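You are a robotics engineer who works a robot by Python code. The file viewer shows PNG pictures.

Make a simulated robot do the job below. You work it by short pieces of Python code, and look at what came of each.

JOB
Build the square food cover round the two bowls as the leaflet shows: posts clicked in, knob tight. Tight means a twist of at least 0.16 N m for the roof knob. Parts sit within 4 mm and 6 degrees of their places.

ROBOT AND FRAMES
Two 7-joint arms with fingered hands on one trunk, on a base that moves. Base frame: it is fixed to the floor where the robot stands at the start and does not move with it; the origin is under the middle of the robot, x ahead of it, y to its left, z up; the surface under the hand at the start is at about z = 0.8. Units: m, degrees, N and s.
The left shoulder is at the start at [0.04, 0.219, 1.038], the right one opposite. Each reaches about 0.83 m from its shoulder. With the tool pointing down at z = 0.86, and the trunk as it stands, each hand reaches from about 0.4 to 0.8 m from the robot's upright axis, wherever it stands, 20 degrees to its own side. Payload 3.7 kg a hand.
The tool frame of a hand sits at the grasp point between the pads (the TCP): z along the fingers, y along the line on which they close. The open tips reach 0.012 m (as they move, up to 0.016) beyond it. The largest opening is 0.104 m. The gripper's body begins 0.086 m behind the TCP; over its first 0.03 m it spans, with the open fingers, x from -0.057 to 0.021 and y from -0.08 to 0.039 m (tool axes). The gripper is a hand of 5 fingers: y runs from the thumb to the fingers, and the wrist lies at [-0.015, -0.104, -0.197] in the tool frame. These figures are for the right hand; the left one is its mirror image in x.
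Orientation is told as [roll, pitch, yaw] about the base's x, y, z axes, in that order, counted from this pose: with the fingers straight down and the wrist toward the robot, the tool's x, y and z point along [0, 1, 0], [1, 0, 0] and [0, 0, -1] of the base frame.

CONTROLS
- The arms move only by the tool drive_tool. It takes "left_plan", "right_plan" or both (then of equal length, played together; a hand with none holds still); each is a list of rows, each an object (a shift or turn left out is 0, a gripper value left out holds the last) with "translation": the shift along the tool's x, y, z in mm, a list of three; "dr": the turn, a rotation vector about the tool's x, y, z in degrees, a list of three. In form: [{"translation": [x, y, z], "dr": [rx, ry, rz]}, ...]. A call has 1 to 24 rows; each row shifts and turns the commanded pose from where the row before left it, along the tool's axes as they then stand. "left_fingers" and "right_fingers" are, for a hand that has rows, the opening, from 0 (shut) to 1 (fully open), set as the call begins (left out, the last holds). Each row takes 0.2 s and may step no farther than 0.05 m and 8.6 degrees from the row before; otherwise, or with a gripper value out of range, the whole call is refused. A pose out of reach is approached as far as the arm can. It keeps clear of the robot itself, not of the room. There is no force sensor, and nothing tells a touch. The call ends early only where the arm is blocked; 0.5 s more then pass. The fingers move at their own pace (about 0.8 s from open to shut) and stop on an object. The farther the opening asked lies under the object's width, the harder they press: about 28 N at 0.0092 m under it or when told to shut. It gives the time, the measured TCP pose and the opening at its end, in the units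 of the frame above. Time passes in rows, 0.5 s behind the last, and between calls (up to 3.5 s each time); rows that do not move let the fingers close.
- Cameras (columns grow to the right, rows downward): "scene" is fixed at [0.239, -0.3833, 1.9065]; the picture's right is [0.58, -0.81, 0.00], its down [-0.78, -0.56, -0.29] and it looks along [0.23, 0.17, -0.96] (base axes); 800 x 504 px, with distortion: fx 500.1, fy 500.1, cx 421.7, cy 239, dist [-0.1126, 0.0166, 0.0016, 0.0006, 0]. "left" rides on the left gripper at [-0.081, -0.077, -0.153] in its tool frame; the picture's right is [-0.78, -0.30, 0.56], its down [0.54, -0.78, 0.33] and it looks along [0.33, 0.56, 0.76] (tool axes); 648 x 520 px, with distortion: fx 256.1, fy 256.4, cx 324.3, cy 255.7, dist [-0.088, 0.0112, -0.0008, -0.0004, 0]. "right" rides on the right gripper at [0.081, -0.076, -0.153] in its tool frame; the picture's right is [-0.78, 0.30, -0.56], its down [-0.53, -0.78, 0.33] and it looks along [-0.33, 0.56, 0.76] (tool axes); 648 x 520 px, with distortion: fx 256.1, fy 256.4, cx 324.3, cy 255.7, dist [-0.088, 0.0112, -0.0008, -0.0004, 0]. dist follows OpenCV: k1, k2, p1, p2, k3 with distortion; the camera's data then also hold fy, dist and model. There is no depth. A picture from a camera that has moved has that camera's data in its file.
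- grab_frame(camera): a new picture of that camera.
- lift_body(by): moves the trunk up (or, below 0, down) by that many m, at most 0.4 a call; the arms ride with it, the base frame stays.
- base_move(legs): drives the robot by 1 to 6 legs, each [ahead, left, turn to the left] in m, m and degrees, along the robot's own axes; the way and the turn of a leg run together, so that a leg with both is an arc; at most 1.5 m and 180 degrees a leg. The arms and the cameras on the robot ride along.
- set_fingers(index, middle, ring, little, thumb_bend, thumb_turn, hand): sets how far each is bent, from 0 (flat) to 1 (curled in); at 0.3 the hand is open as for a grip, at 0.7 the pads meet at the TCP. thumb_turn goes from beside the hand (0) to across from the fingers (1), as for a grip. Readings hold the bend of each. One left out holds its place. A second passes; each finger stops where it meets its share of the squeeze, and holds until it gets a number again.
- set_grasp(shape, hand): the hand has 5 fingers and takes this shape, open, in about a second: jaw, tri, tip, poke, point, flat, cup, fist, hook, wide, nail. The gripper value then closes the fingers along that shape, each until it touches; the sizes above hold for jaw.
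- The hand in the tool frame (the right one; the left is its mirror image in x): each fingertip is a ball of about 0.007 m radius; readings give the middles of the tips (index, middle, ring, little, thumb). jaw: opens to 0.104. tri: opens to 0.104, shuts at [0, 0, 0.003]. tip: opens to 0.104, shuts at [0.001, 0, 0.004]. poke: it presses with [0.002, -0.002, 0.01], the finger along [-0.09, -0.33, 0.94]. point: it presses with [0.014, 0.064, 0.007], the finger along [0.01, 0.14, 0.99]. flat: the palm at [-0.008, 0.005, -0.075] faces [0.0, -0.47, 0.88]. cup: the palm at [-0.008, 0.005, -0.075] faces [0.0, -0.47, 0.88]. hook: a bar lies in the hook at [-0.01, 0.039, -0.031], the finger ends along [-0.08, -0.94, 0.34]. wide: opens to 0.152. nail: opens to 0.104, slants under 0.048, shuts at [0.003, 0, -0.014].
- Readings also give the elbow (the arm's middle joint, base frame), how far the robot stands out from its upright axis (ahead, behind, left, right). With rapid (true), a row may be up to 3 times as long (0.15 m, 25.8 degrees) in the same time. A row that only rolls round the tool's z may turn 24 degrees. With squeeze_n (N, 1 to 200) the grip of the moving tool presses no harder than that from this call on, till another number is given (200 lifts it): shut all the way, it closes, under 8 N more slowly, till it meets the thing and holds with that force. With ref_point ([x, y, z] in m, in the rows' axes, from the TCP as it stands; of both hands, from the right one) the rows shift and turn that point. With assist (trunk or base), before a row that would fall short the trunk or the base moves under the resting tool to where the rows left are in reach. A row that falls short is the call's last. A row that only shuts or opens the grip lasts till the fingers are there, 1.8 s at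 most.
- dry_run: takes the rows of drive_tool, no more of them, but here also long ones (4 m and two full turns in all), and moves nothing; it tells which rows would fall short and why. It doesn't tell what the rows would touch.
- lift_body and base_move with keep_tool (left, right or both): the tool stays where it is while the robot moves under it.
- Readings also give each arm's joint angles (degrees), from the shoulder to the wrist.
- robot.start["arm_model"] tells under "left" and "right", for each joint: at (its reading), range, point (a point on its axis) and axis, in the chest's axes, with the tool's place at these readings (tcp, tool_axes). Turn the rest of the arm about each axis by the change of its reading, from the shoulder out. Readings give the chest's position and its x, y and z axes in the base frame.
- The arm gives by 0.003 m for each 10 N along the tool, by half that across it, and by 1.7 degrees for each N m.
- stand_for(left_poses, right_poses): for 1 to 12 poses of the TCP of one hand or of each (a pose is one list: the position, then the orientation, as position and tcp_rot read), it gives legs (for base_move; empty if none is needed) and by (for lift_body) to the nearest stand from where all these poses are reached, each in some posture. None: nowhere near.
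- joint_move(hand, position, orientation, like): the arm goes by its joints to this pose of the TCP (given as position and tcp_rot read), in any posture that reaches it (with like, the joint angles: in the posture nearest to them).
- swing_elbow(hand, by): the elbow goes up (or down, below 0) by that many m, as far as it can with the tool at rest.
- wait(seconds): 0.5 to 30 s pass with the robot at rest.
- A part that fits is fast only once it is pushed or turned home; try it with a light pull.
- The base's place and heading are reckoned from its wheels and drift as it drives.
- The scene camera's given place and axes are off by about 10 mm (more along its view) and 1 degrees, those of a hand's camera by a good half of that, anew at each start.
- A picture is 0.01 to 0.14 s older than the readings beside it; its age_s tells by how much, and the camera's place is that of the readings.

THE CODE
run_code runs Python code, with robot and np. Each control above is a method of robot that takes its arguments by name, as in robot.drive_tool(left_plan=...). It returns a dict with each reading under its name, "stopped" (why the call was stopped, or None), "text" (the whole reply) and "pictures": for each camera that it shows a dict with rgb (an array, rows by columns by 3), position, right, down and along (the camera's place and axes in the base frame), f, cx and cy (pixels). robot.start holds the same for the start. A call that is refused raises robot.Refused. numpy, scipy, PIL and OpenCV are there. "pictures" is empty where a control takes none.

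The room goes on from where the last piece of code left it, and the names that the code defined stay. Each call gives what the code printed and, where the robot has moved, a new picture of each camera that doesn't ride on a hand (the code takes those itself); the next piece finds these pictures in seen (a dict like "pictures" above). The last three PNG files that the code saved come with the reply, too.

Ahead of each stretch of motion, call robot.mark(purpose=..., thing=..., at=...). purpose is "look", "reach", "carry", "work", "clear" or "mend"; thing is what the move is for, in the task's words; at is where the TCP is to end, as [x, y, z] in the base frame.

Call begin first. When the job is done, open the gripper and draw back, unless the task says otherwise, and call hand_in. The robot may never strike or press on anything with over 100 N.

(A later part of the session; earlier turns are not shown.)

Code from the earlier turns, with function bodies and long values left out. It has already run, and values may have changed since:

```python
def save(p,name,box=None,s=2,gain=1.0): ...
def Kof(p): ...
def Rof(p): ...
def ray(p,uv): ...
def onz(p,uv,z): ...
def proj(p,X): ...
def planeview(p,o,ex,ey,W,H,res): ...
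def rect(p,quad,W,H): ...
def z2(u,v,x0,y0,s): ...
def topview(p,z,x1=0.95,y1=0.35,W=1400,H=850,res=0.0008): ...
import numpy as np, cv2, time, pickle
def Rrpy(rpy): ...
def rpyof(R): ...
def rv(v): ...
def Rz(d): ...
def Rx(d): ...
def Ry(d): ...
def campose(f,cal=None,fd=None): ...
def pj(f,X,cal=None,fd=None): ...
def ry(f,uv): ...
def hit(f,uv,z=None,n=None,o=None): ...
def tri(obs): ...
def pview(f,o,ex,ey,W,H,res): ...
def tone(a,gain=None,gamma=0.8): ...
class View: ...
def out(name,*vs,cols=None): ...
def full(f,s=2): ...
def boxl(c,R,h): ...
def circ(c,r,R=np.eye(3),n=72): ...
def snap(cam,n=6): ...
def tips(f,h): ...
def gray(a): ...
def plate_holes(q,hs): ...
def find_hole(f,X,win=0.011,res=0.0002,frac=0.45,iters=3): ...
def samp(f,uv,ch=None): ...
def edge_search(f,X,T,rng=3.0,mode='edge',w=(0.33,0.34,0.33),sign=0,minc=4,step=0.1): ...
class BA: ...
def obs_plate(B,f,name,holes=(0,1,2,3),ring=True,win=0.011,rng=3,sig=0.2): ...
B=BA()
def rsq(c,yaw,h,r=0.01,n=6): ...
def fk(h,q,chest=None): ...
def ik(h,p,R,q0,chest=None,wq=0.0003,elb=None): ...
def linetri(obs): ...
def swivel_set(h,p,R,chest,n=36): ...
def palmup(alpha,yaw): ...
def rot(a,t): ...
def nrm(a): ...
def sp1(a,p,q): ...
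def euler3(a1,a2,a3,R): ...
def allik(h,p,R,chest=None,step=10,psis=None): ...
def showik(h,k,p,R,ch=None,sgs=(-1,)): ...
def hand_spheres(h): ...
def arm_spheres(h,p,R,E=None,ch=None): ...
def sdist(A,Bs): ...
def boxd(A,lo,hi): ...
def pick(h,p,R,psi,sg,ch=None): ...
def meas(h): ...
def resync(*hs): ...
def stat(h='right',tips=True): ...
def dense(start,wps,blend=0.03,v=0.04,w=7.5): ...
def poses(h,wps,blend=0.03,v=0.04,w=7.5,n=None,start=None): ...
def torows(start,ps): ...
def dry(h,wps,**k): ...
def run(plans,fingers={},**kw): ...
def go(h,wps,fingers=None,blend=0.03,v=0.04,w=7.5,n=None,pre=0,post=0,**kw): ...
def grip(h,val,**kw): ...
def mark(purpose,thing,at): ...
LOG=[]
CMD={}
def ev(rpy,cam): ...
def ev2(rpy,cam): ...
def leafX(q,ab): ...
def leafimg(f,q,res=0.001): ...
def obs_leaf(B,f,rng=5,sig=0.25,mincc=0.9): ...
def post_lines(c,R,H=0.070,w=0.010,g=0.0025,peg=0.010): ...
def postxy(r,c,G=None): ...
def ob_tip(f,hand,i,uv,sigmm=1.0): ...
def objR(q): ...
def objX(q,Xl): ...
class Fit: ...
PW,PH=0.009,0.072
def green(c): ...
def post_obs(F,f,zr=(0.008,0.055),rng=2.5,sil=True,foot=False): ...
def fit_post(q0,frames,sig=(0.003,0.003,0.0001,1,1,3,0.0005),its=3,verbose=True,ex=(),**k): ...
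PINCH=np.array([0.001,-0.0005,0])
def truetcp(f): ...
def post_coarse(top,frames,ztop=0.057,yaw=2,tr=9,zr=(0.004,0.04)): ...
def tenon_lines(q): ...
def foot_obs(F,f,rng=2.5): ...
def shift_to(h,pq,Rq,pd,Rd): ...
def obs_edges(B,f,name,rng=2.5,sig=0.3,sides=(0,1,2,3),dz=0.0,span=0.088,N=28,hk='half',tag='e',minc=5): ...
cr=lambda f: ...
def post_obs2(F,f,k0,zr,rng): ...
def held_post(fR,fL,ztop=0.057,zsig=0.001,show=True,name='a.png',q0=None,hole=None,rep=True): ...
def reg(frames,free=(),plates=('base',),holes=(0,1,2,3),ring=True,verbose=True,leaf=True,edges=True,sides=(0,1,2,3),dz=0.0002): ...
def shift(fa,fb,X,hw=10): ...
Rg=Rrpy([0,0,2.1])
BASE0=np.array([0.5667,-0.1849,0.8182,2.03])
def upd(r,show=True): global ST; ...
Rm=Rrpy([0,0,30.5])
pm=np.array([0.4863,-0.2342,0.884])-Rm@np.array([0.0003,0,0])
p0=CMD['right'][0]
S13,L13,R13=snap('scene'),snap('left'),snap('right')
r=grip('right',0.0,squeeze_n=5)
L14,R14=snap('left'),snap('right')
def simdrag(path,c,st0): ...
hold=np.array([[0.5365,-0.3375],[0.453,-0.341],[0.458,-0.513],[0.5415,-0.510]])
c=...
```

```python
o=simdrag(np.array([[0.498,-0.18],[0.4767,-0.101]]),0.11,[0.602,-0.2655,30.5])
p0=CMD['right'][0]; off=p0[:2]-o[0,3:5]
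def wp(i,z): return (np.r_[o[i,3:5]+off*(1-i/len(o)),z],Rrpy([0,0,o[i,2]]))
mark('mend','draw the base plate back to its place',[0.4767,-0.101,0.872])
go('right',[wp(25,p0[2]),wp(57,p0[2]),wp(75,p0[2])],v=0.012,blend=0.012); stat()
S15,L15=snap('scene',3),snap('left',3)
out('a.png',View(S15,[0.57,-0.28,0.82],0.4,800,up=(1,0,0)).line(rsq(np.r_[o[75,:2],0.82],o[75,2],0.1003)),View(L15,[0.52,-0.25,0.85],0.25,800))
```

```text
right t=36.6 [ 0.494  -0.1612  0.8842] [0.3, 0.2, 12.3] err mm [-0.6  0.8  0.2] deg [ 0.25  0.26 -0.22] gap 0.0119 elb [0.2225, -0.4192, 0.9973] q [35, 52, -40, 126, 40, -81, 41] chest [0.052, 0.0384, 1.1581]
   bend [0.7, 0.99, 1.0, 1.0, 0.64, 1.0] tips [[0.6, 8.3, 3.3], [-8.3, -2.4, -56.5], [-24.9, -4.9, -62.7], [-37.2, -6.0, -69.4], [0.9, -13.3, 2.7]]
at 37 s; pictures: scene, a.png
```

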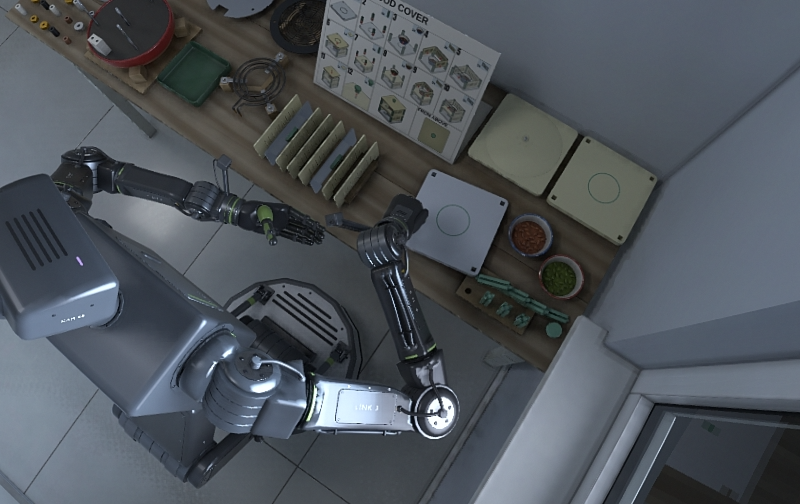

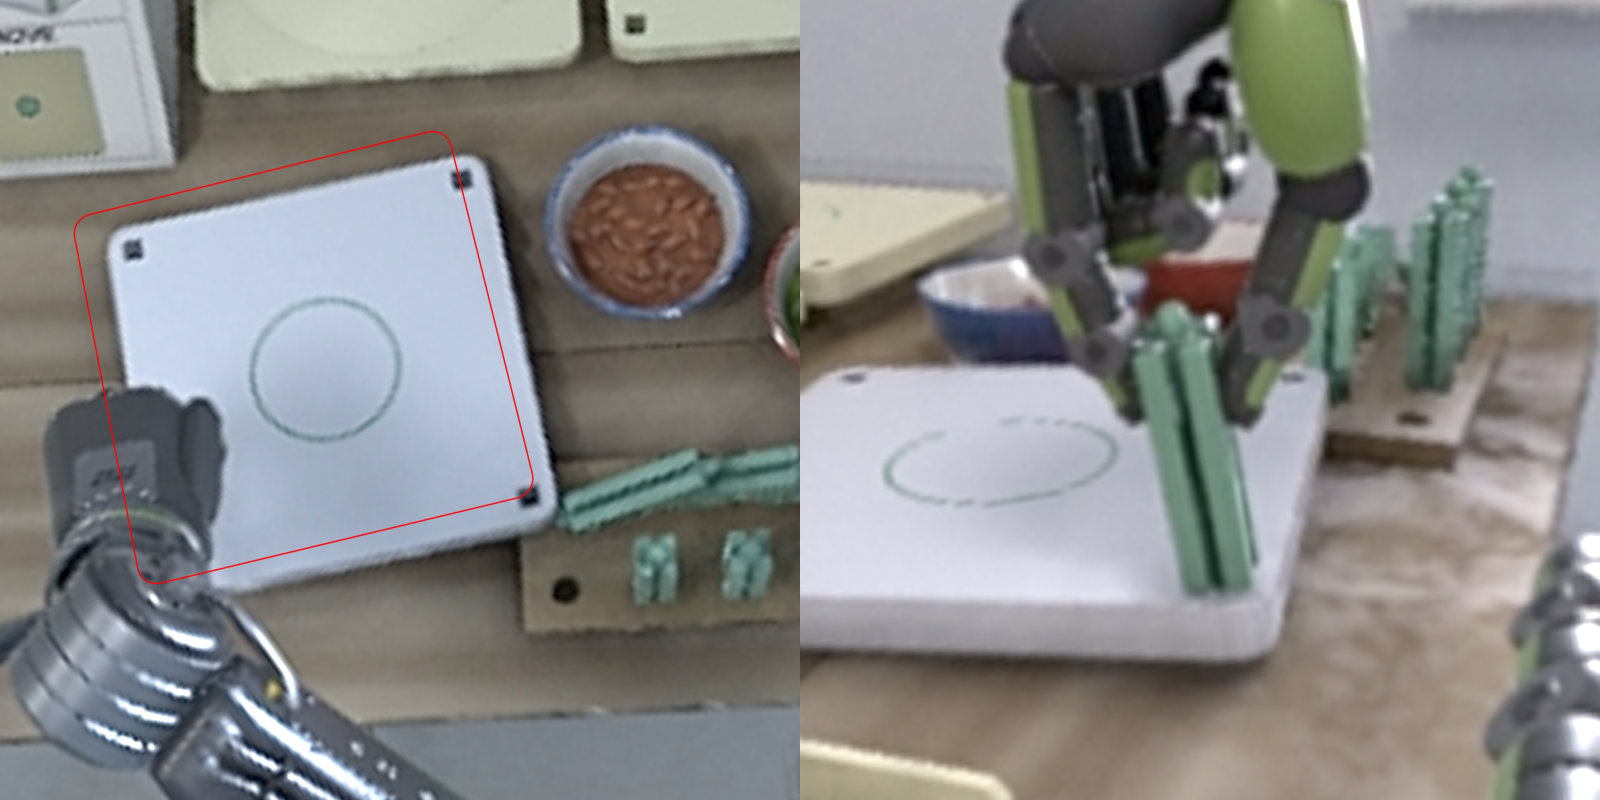

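```python
L15,R15=snap('left',10),snap('right',10)
c=np.array([0.485,-0.168,0.835])
out('a.png',View(R15,c+[0,0,0.02],0.075,800,sharp=1),View(L15,c,0.06,800,sharp=0.7))
v=View(S15,[0.57,-0.28,0.82],0.4,800,up=(1,0,0)); vl=View(L15,[0.52,-0.25,0.85],0.25,800)
print('FR',tri([(S15,v.uv(461,179)),(L15,vl.uv(53,377))]),'NR',tri([(S15,v.uv(528,497)),(L15,vl.uv(492,377))]),'ring',tri([(S15,v.uv(326,370)),(L15,vl.uv(200,460))]))
out('b.png',full(R15,2))
```

```text
FR (array([ 0.687 , -0.3115,  0.8214]), [0.2, 0.2]) NR (array([ 0.5165, -0.3434,  0.83  ]), [0.4, 0.4]) ring (array([ 0.5864, -0.2428,  0.8238]), [0.8, 0.8])
at 37 s; pictures: a.png, b.png
```

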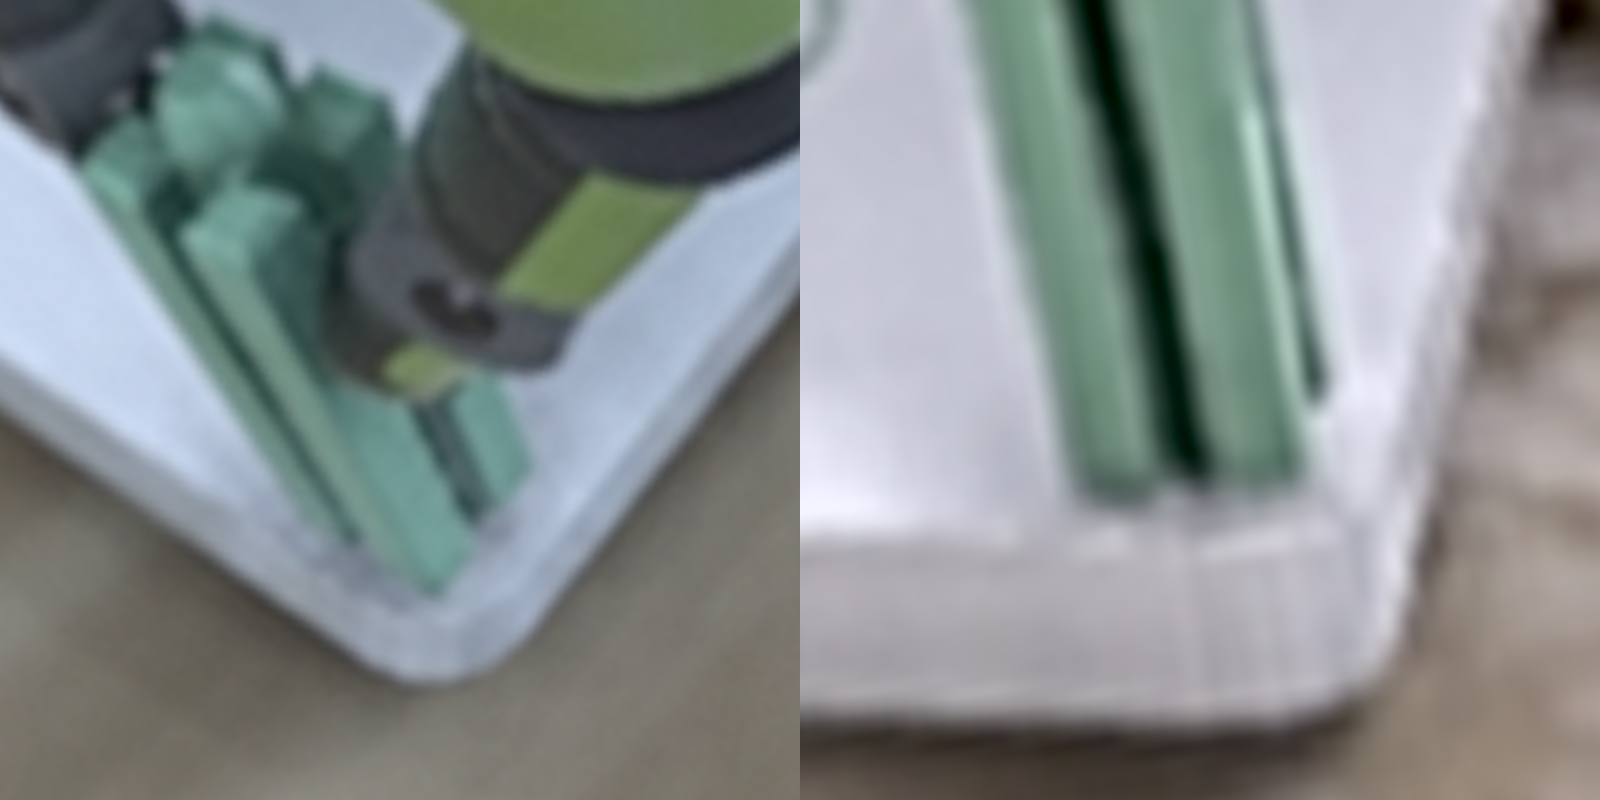

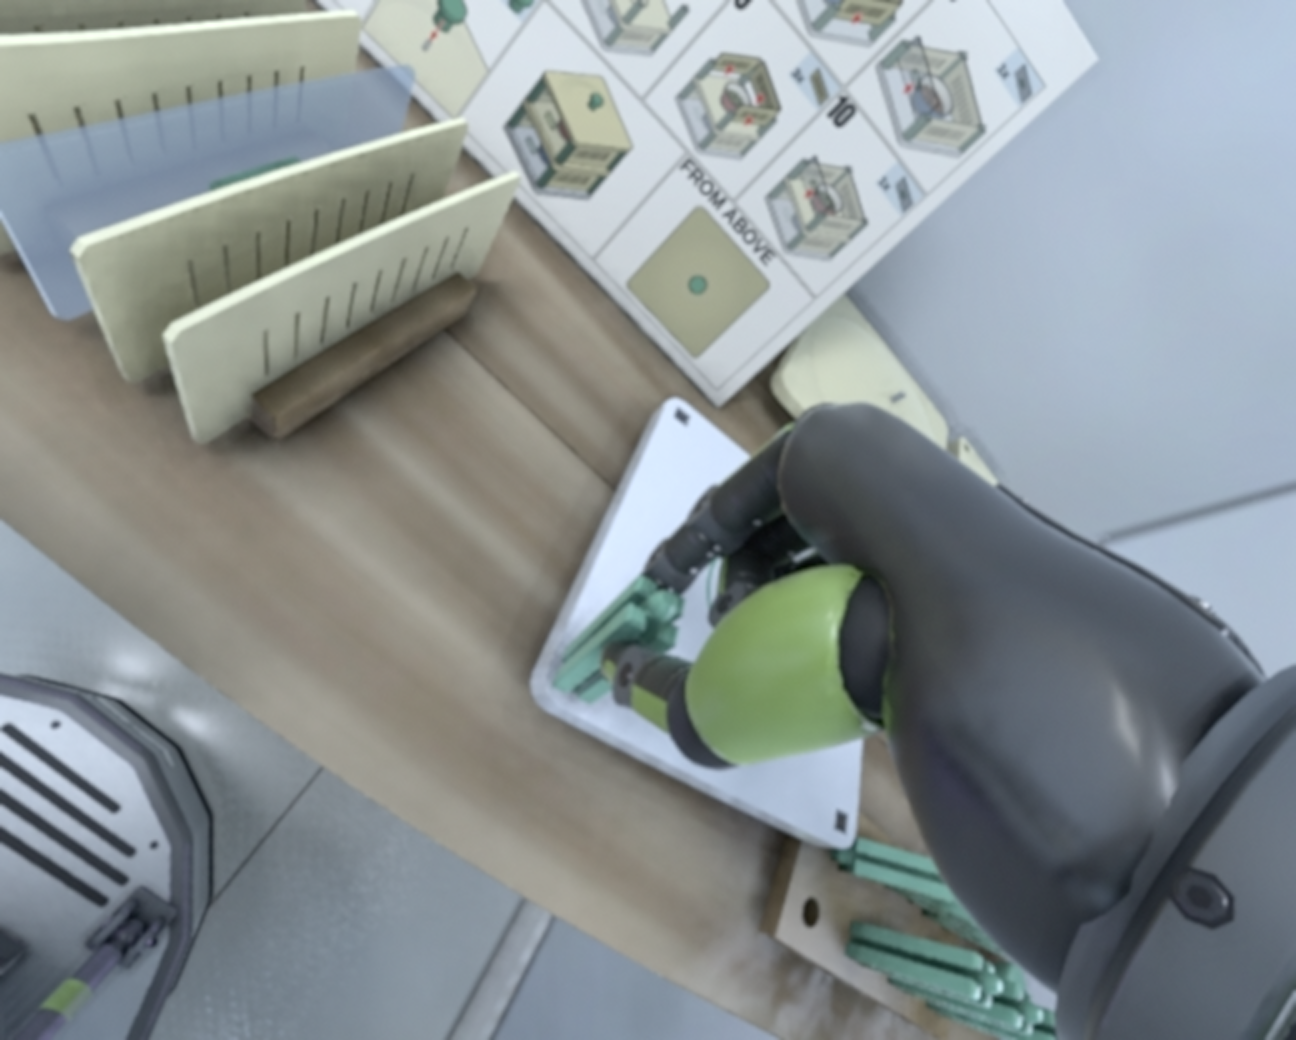

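```python
p0=CMD['right'][0]; print(p0)
wps=[(p0+[-0.003,0.018,-0.003],Rrpy([0,0,9])),(p0+[-0.008,0.036,-0.011],Rrpy([0,0,6])),(np.array([0.478,-0.093,0.873]),Rrpy([0,0,2]))]
go('right',wps,v=0.009,blend=0.01); stat()
S16,L16,R16=snap('scene'),snap('left'),snap('right')
v=View(S16,[0.57,-0.25,0.82],0.4,800,up=(1,0,0)).line(rsq(BASE0[:3],BASE0[3],0.1003))
out('a.png',v,View(L16,[0.48,-0.11,0.85],0.16,800))
```

```text
[ 0.4946 -0.162   0.884 ]
right t=38.9 [ 0.4772 -0.0924  0.8752] [-0.1, -0.1, 1.9] err mm [-0.8  0.6  2.2] deg [-0.1 -0.1 -0.1] gap 0.0105 elb [0.2623, -0.3588, 0.9565] q [38, 37, -49, 128, 24, -98, 58] chest [0.0522, 0.0386, 1.1561]
   bend [0.67, 1.0, 1.0, 1.0, 0.65, 1.0] tips [[0.8, 9.9, 3.5], [-8.2, -3.5, -56.9], [-25.9, -4.4, -64.1], [-37.2, -6.0, -69.4], [-1.6, -14.6, 2.7]]
at 39 s; pictures: scene, a.png
```

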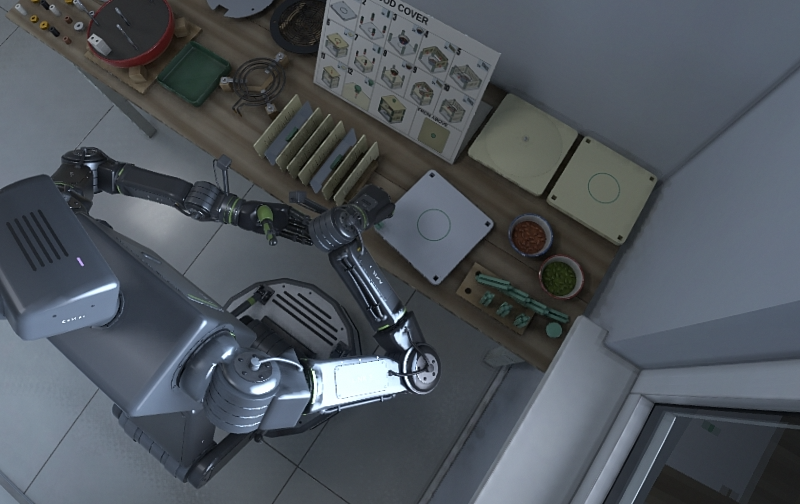

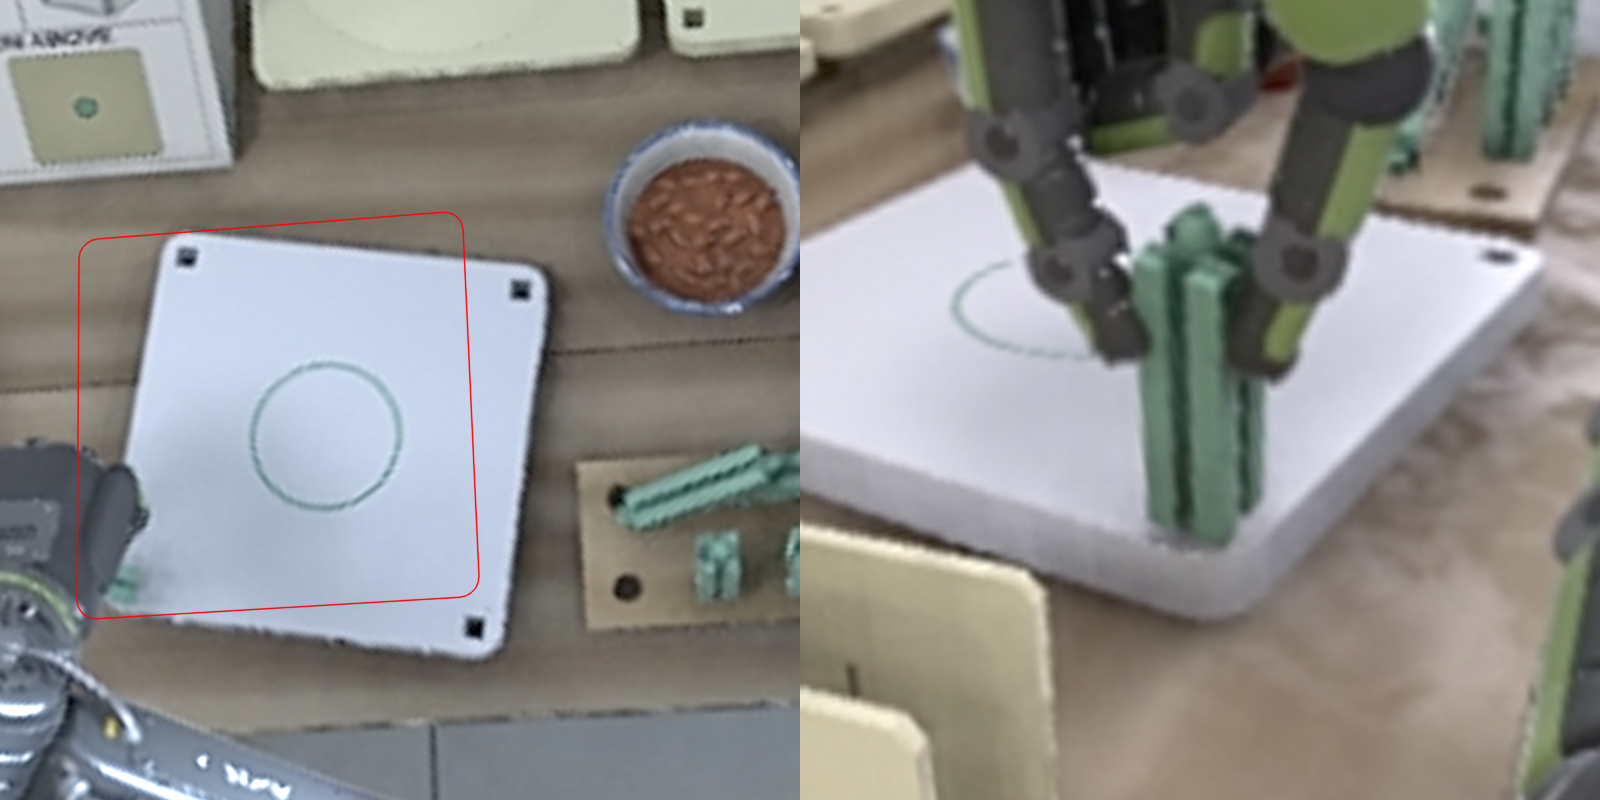

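```python
a,b_,c=hit(S16,[v.uv(186,257),v.uv(520,290),v.uv(326,436)],0.8182)
B.P['base']=np.r_[c[:2],0.8182,np.degrees(np.arctan2(*(b_-a)[[1,0]]))+90]
b=reg([S16,R16,L16],free=('base',),holes=(0,1,3),ring=True); b.report()
H=plate_holes(B.P['base'],B.P['dims'][0]); yb=B.P['base'][3]; print(H)
p,R=truetcp(R16); tp=tips(R16,'right')[[0,4]].mean(0); print('pinch',tp,'lean',np.degrees(np.arctan2(np.linalg.norm(tp[:2]-H[2][:2]),tp[2]-H[2][2])))
out('a.png',View(R16,H[2]+[0,0.005,0.03],0.075,800,sharp=1),View(L16,H[2]+[0,0,0.01],0.06,800,sharp=0.7).line(rsq(H[2],yb,PW,0.0001,2)))
```

```text
40 scene [0, 1, 3, ('ring', 36), ('e', 46)] fd None
42 right [0, 3, ('e', 51), ('leaf', 12)] fd (array([ 0.4,  0.3, -0. ]), array([ 0.02, -0.07, -0.03]))
41 left [0, 3, ('ring', 15), ('e', 95)] fd (array([-0.8,  0.4, -0.8]), array([ 0.1 , -0.01,  0.01]))
base [ 0.5529 -0.2122  0.8183 -8.2258]
(40, 'scene') {'baseh': (6, 0.03), 'baser': (36, 0.13), 'basee0': (28, 0.15), 'basee1': (18, 0.11)}
(42, 'right') {'baseh': (4, 0.34), 'leaf': (24, 0.05), 'basee0': (4, 0.0), 'basee1': (9, 0.0), 'basee2': (26, 0.09), 'basee3': (12, 0.15)}
(41, 'left') {'baseh': (4, 0.1), 'baser': (15, 0.03), 'basee0': (27, 0.14), 'basee1': (26, 0.01), 'basee2': (27, 0.0), 'basee3': (15, 0.15)}
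[[ 0.6514 -0.1386  0.8183]
 [ 0.6265 -0.3107  0.8183]
 [ 0.4793 -0.1138  0.8183]
 [ 0.4545 -0.2858  0.8183]]
pinch [ 0.4749 -0.0929  0.8721] lean 21.64559889075261
at 39 s; pictures: a.png
```

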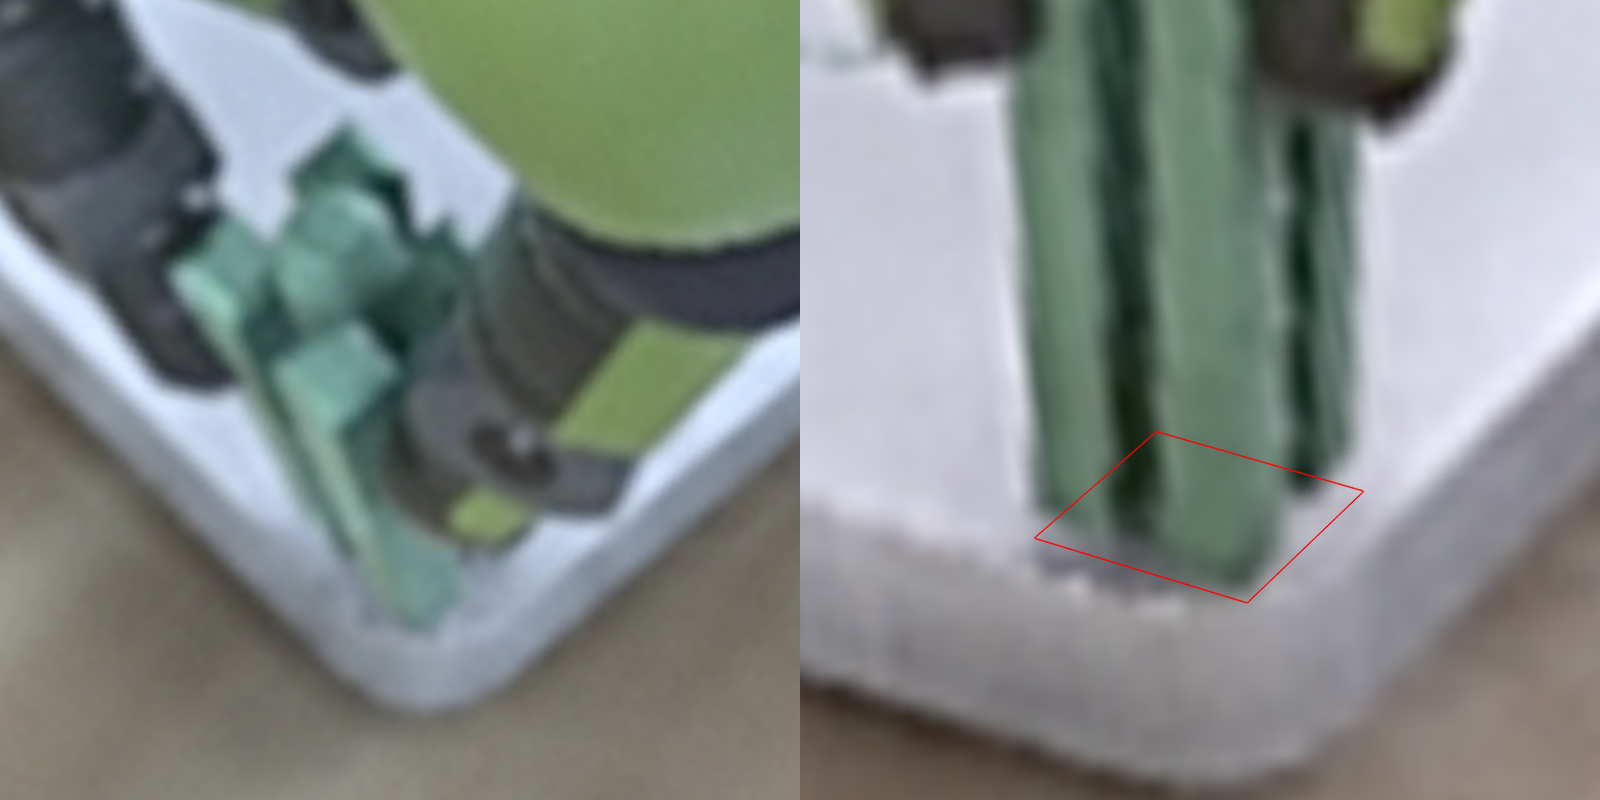

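```python
Rm=Rrpy([0,0,yb]); tg=np.r_[H[2][:2],0.8745]+Rm@np.array([0.0003,0.002,0])
mark('mend','first post upright in its hole',tg)
go('right',[(tg,Rm)],n=4); stat()
S17,L17,R17=snap('scene'),snap('left'),snap('right')
b=reg([S17,R17,L17],free=('base',),holes=(0,1,3))
H=plate_holes(B.P['base'],B.P['dims'][0]); yb=B.P['base'][3]
F=held_post(R17,L17,hole=np.r_[H[2],yb],q0=np.r_[H[2]+[0,0,0.001],0,0,yb],zsig=0.003)
```

```text
right t=40.1 [ 0.4805 -0.1128  0.8741] [0.0, 0.1, -8.3] err mm [-0.9  0.9 -0.4] deg [ 0.01  0.1  -0.07] gap 0.0105 elb [0.2608, -0.3537, 0.9556] q [37, 36, -48, 128, 21, -103, 64] chest [0.0524, 0.0392, 1.1558]
   bend [0.69, 1.0, 1.0, 1.0, 0.65, 1.0] tips [[1.2, 9.8, 2.5], [-8.2, -3.5, -56.9], [-25.9, -4.4, -64.1], [-37.2, -6.0, -69.4], [-2.2, -14.0, 3.0]]
43 scene [0, 1, 3, ('ring', 36), ('e', 45)] fd None
45 right [0, 3, ('e', 24), ('leaf', 6)] fd (array([-0.8,  0.9,  0.5]), array([ 0.01,  0.02, -0.05]))
44 left [0, 3, ('ring', 19), ('e', 92)] fd (array([ 1.4,  0.3, -0.2]), array([ 0.08, -0.03,  0.03]))
base [ 0.5529 -0.2122  0.8183 -8.234 ]
post foot [ 0.4794 -0.1142  0.8196] [  2.5  -3.3 -11.8] sd [0.19 0.28 0.42] [1.5 0.7 0.8] dw [ 0.1  0.  -0.4 -0.2 -0.2 -0.  -0.4 -0.3]
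   rg-1+0 n9 0.01±0.10 | rg+0+1 n13 0.01±0.24 | rs+1 n4 -0.01±0.11 | rs-1 n14 -0.03±0.14 | rf-1+0 n3 -0.29±0.00 | rf+0+1 n6 0.19±0.24 | lg-1+0 n8 -0.00±0.07 | lg+0+1 n14 0.00±0.10 | ls-1 n14 -0.00±0.12 | lf-1+0 n3 -0.19±0.12 | lf+0+1 n6 0.11±0.12
   in tool mm: top [-5.3 -3.  -1.9] foot [-2.3  0.1 55. ] axis [-3.  -3.1]
   tenon - hole mm [ 0.51 -0.13 -6.68] yaw -3.5
at 40 s; pictures: scene, a.png
```

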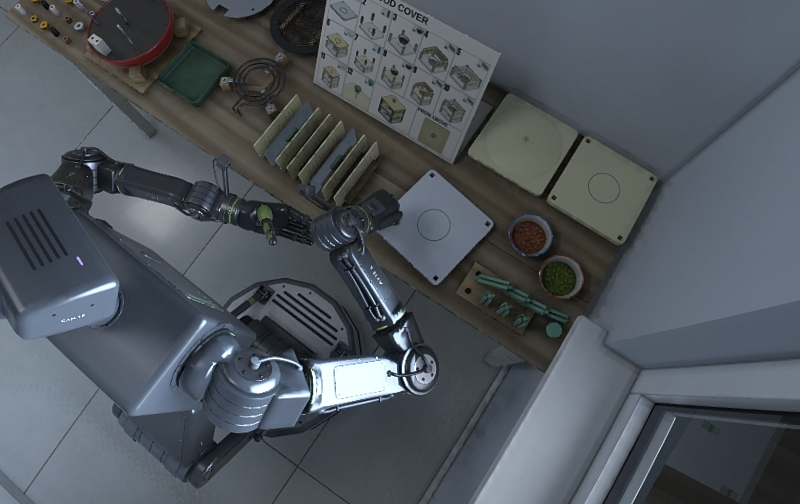

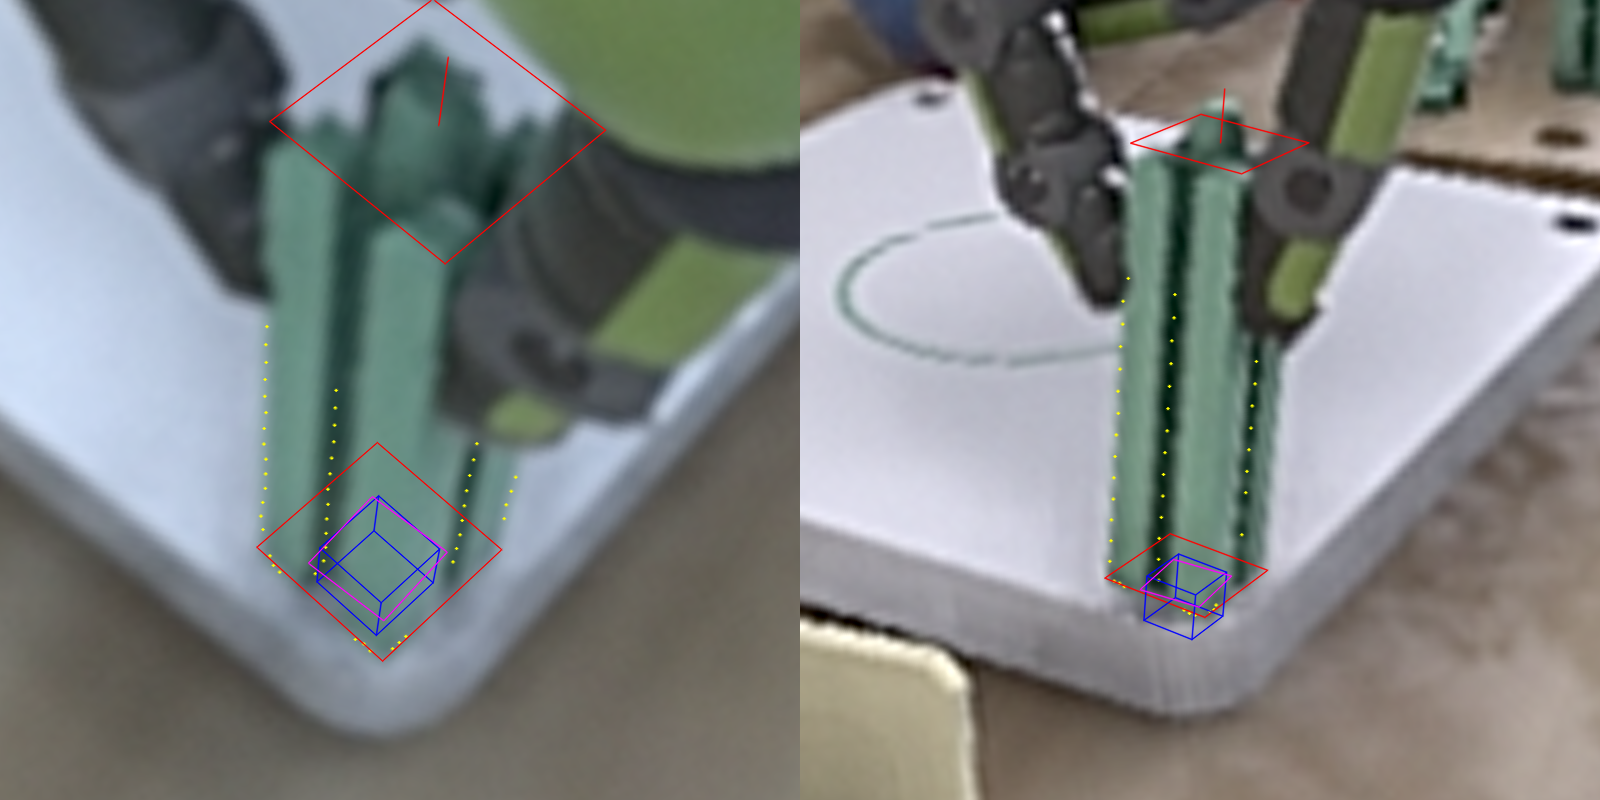

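```python
p0,Rc_=CMD['right']
go('right',[(p0+[0.0028,0.002,0],Rc_),(p0+[0.0028,0.002,0.0045],Rc_)],n=3,blend=0); stat()
L18=snap('left')
for nm,X in[('wall corner',[0.476,-0.005,0.872]),('wall foot',[0.476,-0.005,0.808]),('plate corner low',H[2]+[-0.008,0.012,-0.016]),('post foot',H[2]+[0,0,0.004]),('rack posts',[0.475,-0.40,0.82]),('FL hole',H[0]),('NR hole',H[3])]:
    try: print(nm,shift(L17,L18,X,7))
    except Exception as e: print(nm,'fail')
L18['fd']=L17['fd']+np.r_[L17['pn']-L18['pn'],0,0,0]
out('a.png',View(L17,H[2]+[0,0,0.02],0.11,800,sharp=0.7).line(rsq(B.P['base'][:3],yb,0.1003)),View(L18,H[2]+[0,0,0.02],0.11,800,sharp=0.7).line(rsq(B.P['base'][:3],yb,0.1003)))
```

```text
right t=41.2 [ 0.4851 -0.1111  0.88  ] [0.0, 0.1, -8.3] err mm [0.9 0.6 1. ] deg [ 0.01  0.1  -0.07] gap 0.0115 elb [0.2653, -0.3517, 0.9548] q [38, 36, -48, 128, 22, -104, 63] chest [0.0523, 0.039, 1.1558]
   bend [0.68, 0.97, 1.0, 1.0, 0.64, 1.0] tips [[1.2, 9.8, 2.5], [-8.7, -2.7, -53.8], [-25.4, -5.7, -60.9], [-36.6, -6.4, -66.7], [-0.9, -14.7, 2.3]]
wall corner (array([-0.19,  0.2 ]), 0.988)
wall foot (array([ 0.09, -0.16]), 0.992)
plate corner low (array([-0.19,  0.17]), 0.994)
post foot (array([ 4.09, -0.44]), 0.849)
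rack posts (array([-0.02, -0.06]), 0.993)
FL hole (array([ 0.03, -0.21]), 0.997)
NR hole (array([-0.01, -0.06]), 0.998)
at 41 s; pictures: scene, a.png
```

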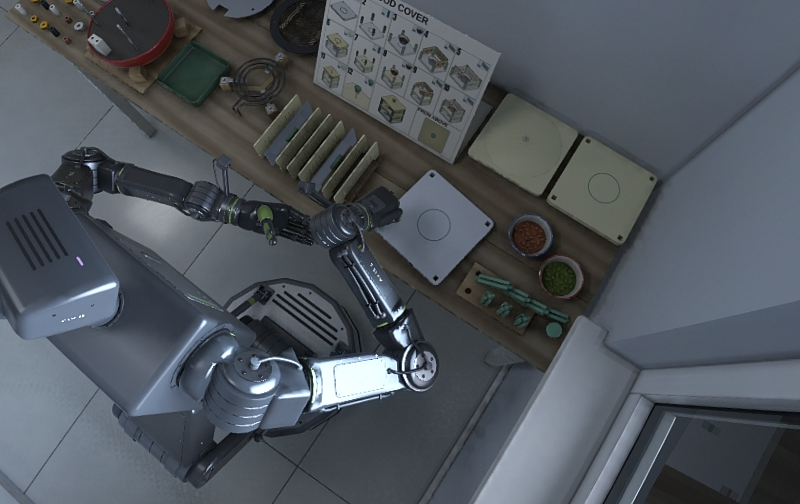

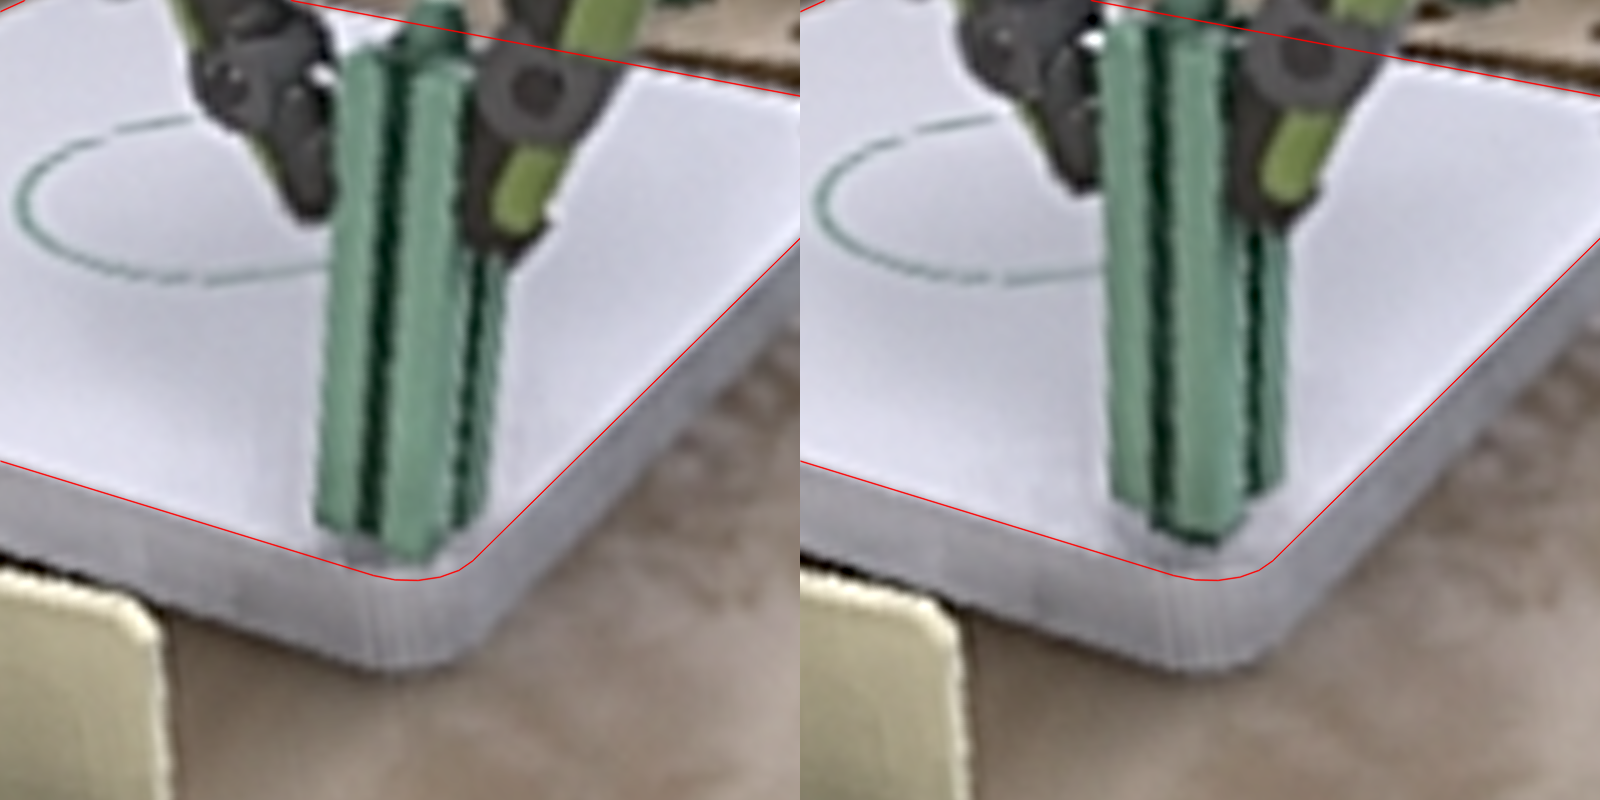

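```python
p0=np.array([0.4784,-0.1005,0.879]); Ro=Rrpy([5.2,-1.4,-6]); tg=np.r_[postxy(1,0)[:2],0.871]-Rg@PINCH+[0,-0.0006,0]
wps=[(p0+[0,-0.002,0.04],Ro,0.02),(tg+[0,0.03,0.055],Rg,0.045),(tg+[0,0,0.028],Rg,0.02)]
for p,R in poses('right',wps,blend=[0.015,0.02],start=(p0-[0,0,0.002],Ro)): print(p,rpyof(R).round(1))
for r in LOG[5:18]: print(r['clock'],r['right_position'],r['chest position'],r['right_elbow'],r['right_finger_gap'])
```

```text
[ 0.4784 -0.1011  0.8897] [ 5.2 -1.4 -6. ]
[ 0.4785 -0.1026  0.9091] [ 5.2 -1.4 -6. ]
[ 0.4837 -0.1323  0.9199] [ 4.5 -1.3 -4.9]
[ 0.4914 -0.1755  0.9213] [ 3.5 -1.  -3.4]
[ 0.4991 -0.2188  0.9226] [ 2.5 -0.8 -1.8]
[ 0.5067 -0.2621  0.9239] [ 1.5 -0.5 -0.3]
[ 0.5144 -0.3053  0.9253] [ 0.5 -0.2  1.2]
[ 0.5185 -0.3364  0.9186] [0.  0.  2.1]
[ 0.5187 -0.3514  0.9062] [0.  0.  2.1]
[ 0.5187 -0.3594  0.899 ] [0.  0.  2.1]
15.6 [0.4634, -0.3552, 0.9112] [0.0517, 0.0384, 1.163] [0.1001, -0.4989, 1.1747] 0.0321
17.0 [0.4728, -0.3606, 0.8687] [0.0518, 0.0384, 1.1629] [0.1134, -0.4985, 1.1489] 0.025
18.3 [0.4731, -0.3606, 0.8689] [0.0519, 0.0385, 1.1629] [0.1134, -0.4985, 1.1489] 0.0075
21.6 [0.4768, -0.1017, 0.8995] [0.052, 0.039, 1.1627] [0.2706, -0.3716, 0.9848] 0.0055
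22.5 [0.4792, -0.0995, 0.8877] [0.0518, 0.039, 1.1627] [0.2579, -0.3732, 0.9721] 0.0056
23.6 [0.4808, -0.1003, 0.8783] [0.0518, 0.0387, 1.1627] [0.2541, -0.3711, 0.9695] 0.0044
24.7 [0.4799, -0.1003, 0.876] [0.0504, 0.0388, 1.1624] [0.2501, -0.371, 0.9688] 0.0037
25.6 [0.4787, -0.1001, 0.8782] [0.0515, 0.0395, 1.1624] [0.2529, -0.3715, 0.966] 0.0026
26.0 [0.4786, -0.1004, 0.8777] [0.0516, 0.0394, 1.1625] [0.2529, -0.3715, 0.966] 0.0026
27.3 [0.4799, -0.1001, 0.8771] [0.0522, 0.0382, 1.1633] [0.2528, -0.3716, 0.9701] 0.0343
30.4 [0.5175, -0.3594, 0.899] [0.0513, 0.0377, 1.1645] [0.1404, -0.4919, 1.101] 0.0325
32.4 [0.487, -0.2339, 0.883] [0.0517, 0.0379, 1.1581] [0.1676, -0.4718, 1.0572] 0.035
34.1 [0.487, -0.234, 0.8832] [0.0518, 0.038, 1.1581] [0.1681, -0.4702, 1.055] 0.0125
at 41 s; pictures: none, as the robot has not moved
```

```python
p0,Rc_=CMD['right']
mark('work','click the first post into its hole',p0+[0,0,-0.006])
go('right',[(p0+[0,0,-0.0105],Rc_)],n=4); stat()
L19=snap('left')
def shifts(fa,fb,hole,extra=()):
    for nm,X in[('wall',[0.476,-0.005,0.872]),('plate corner',hole+Rz(yb)@np.r_[np.sign(Rz(-yb)@(hole-B.P['base'][:3]))[:2]*0.010,-0.012]),('post foot',hole+[0,0,0.004]),('post top',hole+[0,0,0.07])]+list(extra):
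        try: print(nm,*shift(fa,fb,X,7),end=' | ')
        except Exception as e: print(nm,'fail',end=' | ')
    print()
shifts(L17,L19,H[2])
b=reg([L19],holes=(0,3),verbose=False)
out('a.png',View(L17,H[2]+[0,0,0.035],0.11,800,sharp=0.7).lines(post_lines(H[2],Rz(yb),H=PH,w=PW,peg=0.008)[4:]),View(L19,H[2]+[0,0,0.035],0.11,800,sharp=0.7).lines(post_lines(H[2],Rz(yb),H=PH,w=PW,peg=0.008)[4:]))
```

```text
right t=42.4 [ 0.4845 -0.1119  0.8727] [0.1, -0.1, -8.2] err mm [ 0.3 -0.2  4.2] deg [ 0.08 -0.11  0.03] gap 0.0095 elb [0.2593, -0.3507, 0.9537] q [37, 36, -48, 127, 21, -103, 64] chest [0.0503, 0.0398, 1.1564]
   bend [0.68, 0.98, 1.0, 1.0, 0.65, 1.0] tips [[1.3, 9.2, 4.5], [-8.9, -2.3, -55.0], [-24.8, -5.1, -63.4], [-35.8, -6.6, -67.5], [-1.2, -13.1, 2.0]]
wall [-0.02 -0.68] 0.989 | plate corner [0.23 0.83] 0.981 | post foot [ 0.22 -1.13] 0.929 | post top [ 0.44 -4.22] 0.869 |
at 42 s; pictures: scene, a.png
```

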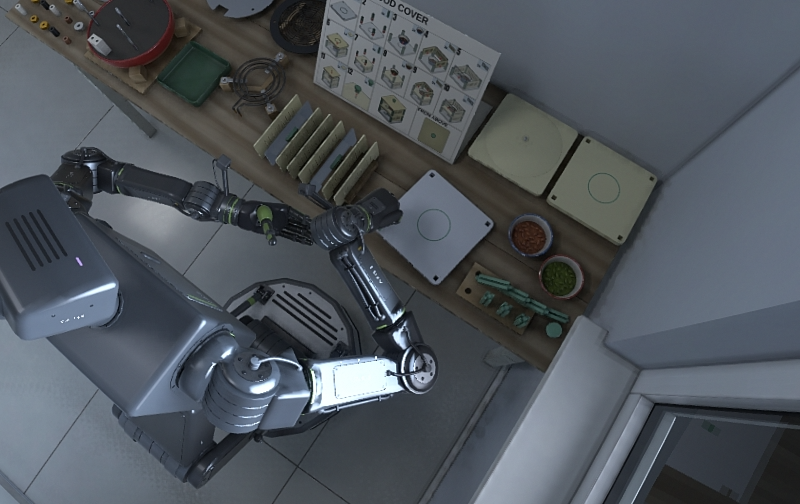

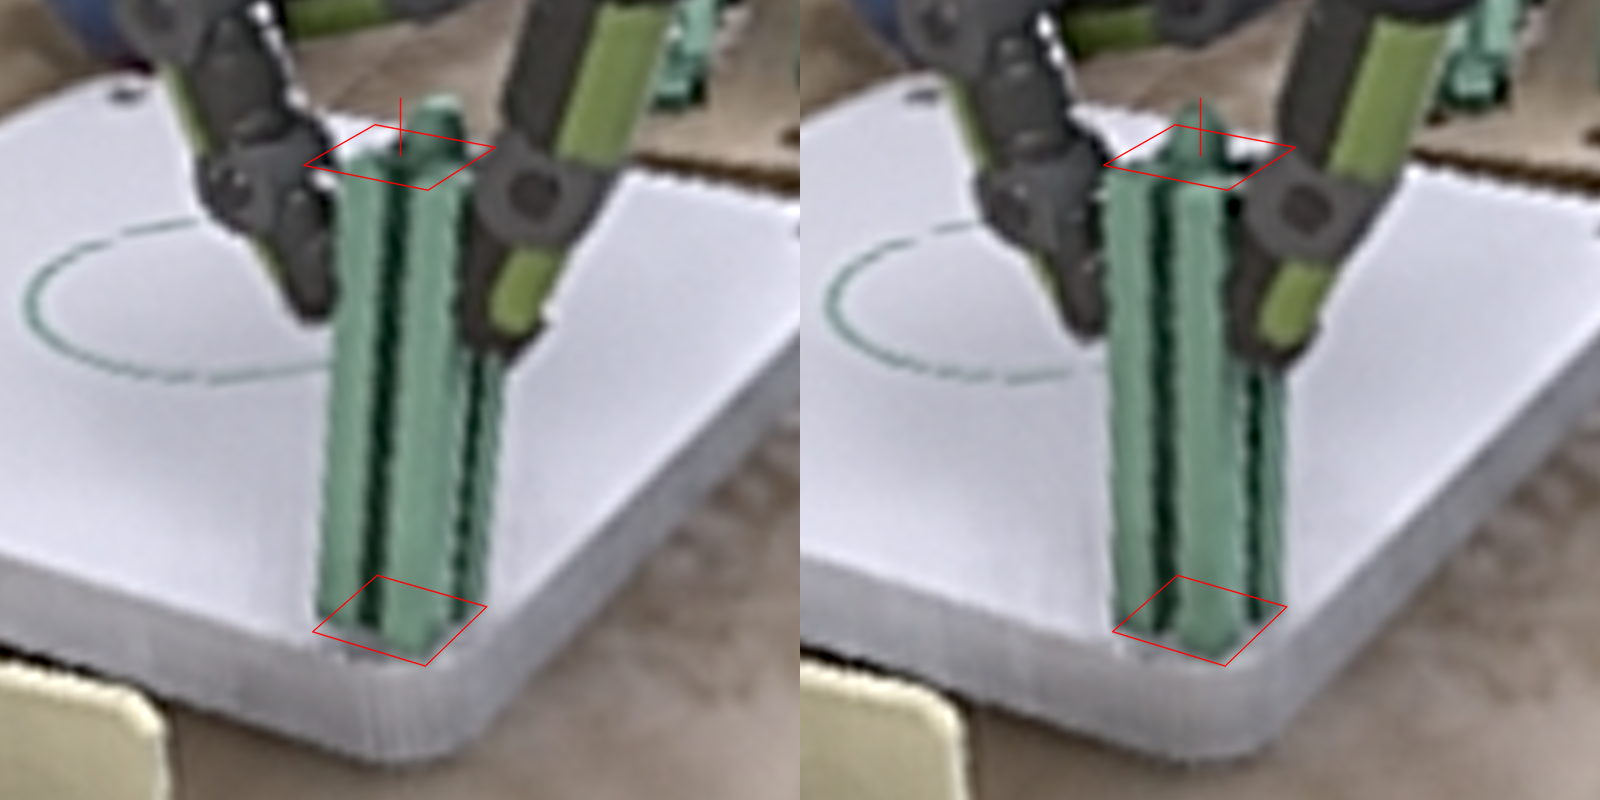

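```python
p0,Rc_=CMD['right']
go('right',[(p0+[0,0,0.0085],Rc_)],n=3); stat()
L20=snap('left')
shifts(L19,L20,H[2],[('FL',H[0]),('NR',H[3])])
L20['fd']=L19['fd']+np.r_[L19['pn']-L20['pn'],0,0,0]
out('a.png',View(L19,H[2]+[0,0,0.02],0.11,800,sharp=0.7).line(rsq(B.P['base'][:3],yb,0.1003)),View(L20,H[2]+[0,0,0.02],0.11,800,sharp=0.7).line(rsq(B.P['base'][:3],yb,0.1003)))
```

```text
right t=43.3 [ 0.4833 -0.111   0.8783] [0.0, 0.1, -8.3] err mm [-0.9  0.7  1.3] deg [ 0.01  0.1  -0.07] gap 0.0089 elb [0.2614, -0.353, 0.9546] q [38, 36, -48, 128, 21, -104, 63] chest [0.0524, 0.0397, 1.1562]
   bend [0.67, 0.99, 1.0, 1.0, 0.65, 1.0] tips [[1.4, 9.7, 3.4], [-8.9, -3.4, -57.2], [-24.3, -4.9, -64.3], [-37.1, -5.6, -69.2], [-1.3, -14.2, 2.6]]
wall [-0.94  3.23] 0.965 | plate corner [ 0.79 -1.04] 0.953 | post foot [1.54 0.2 ] 0.961 | post top [ 1.97 -0.25] 0.873 | FL [0.35 0.19] 0.986 | NR [0.71 0.19] 0.976 |
at 43 s; pictures: scene, a.png
```

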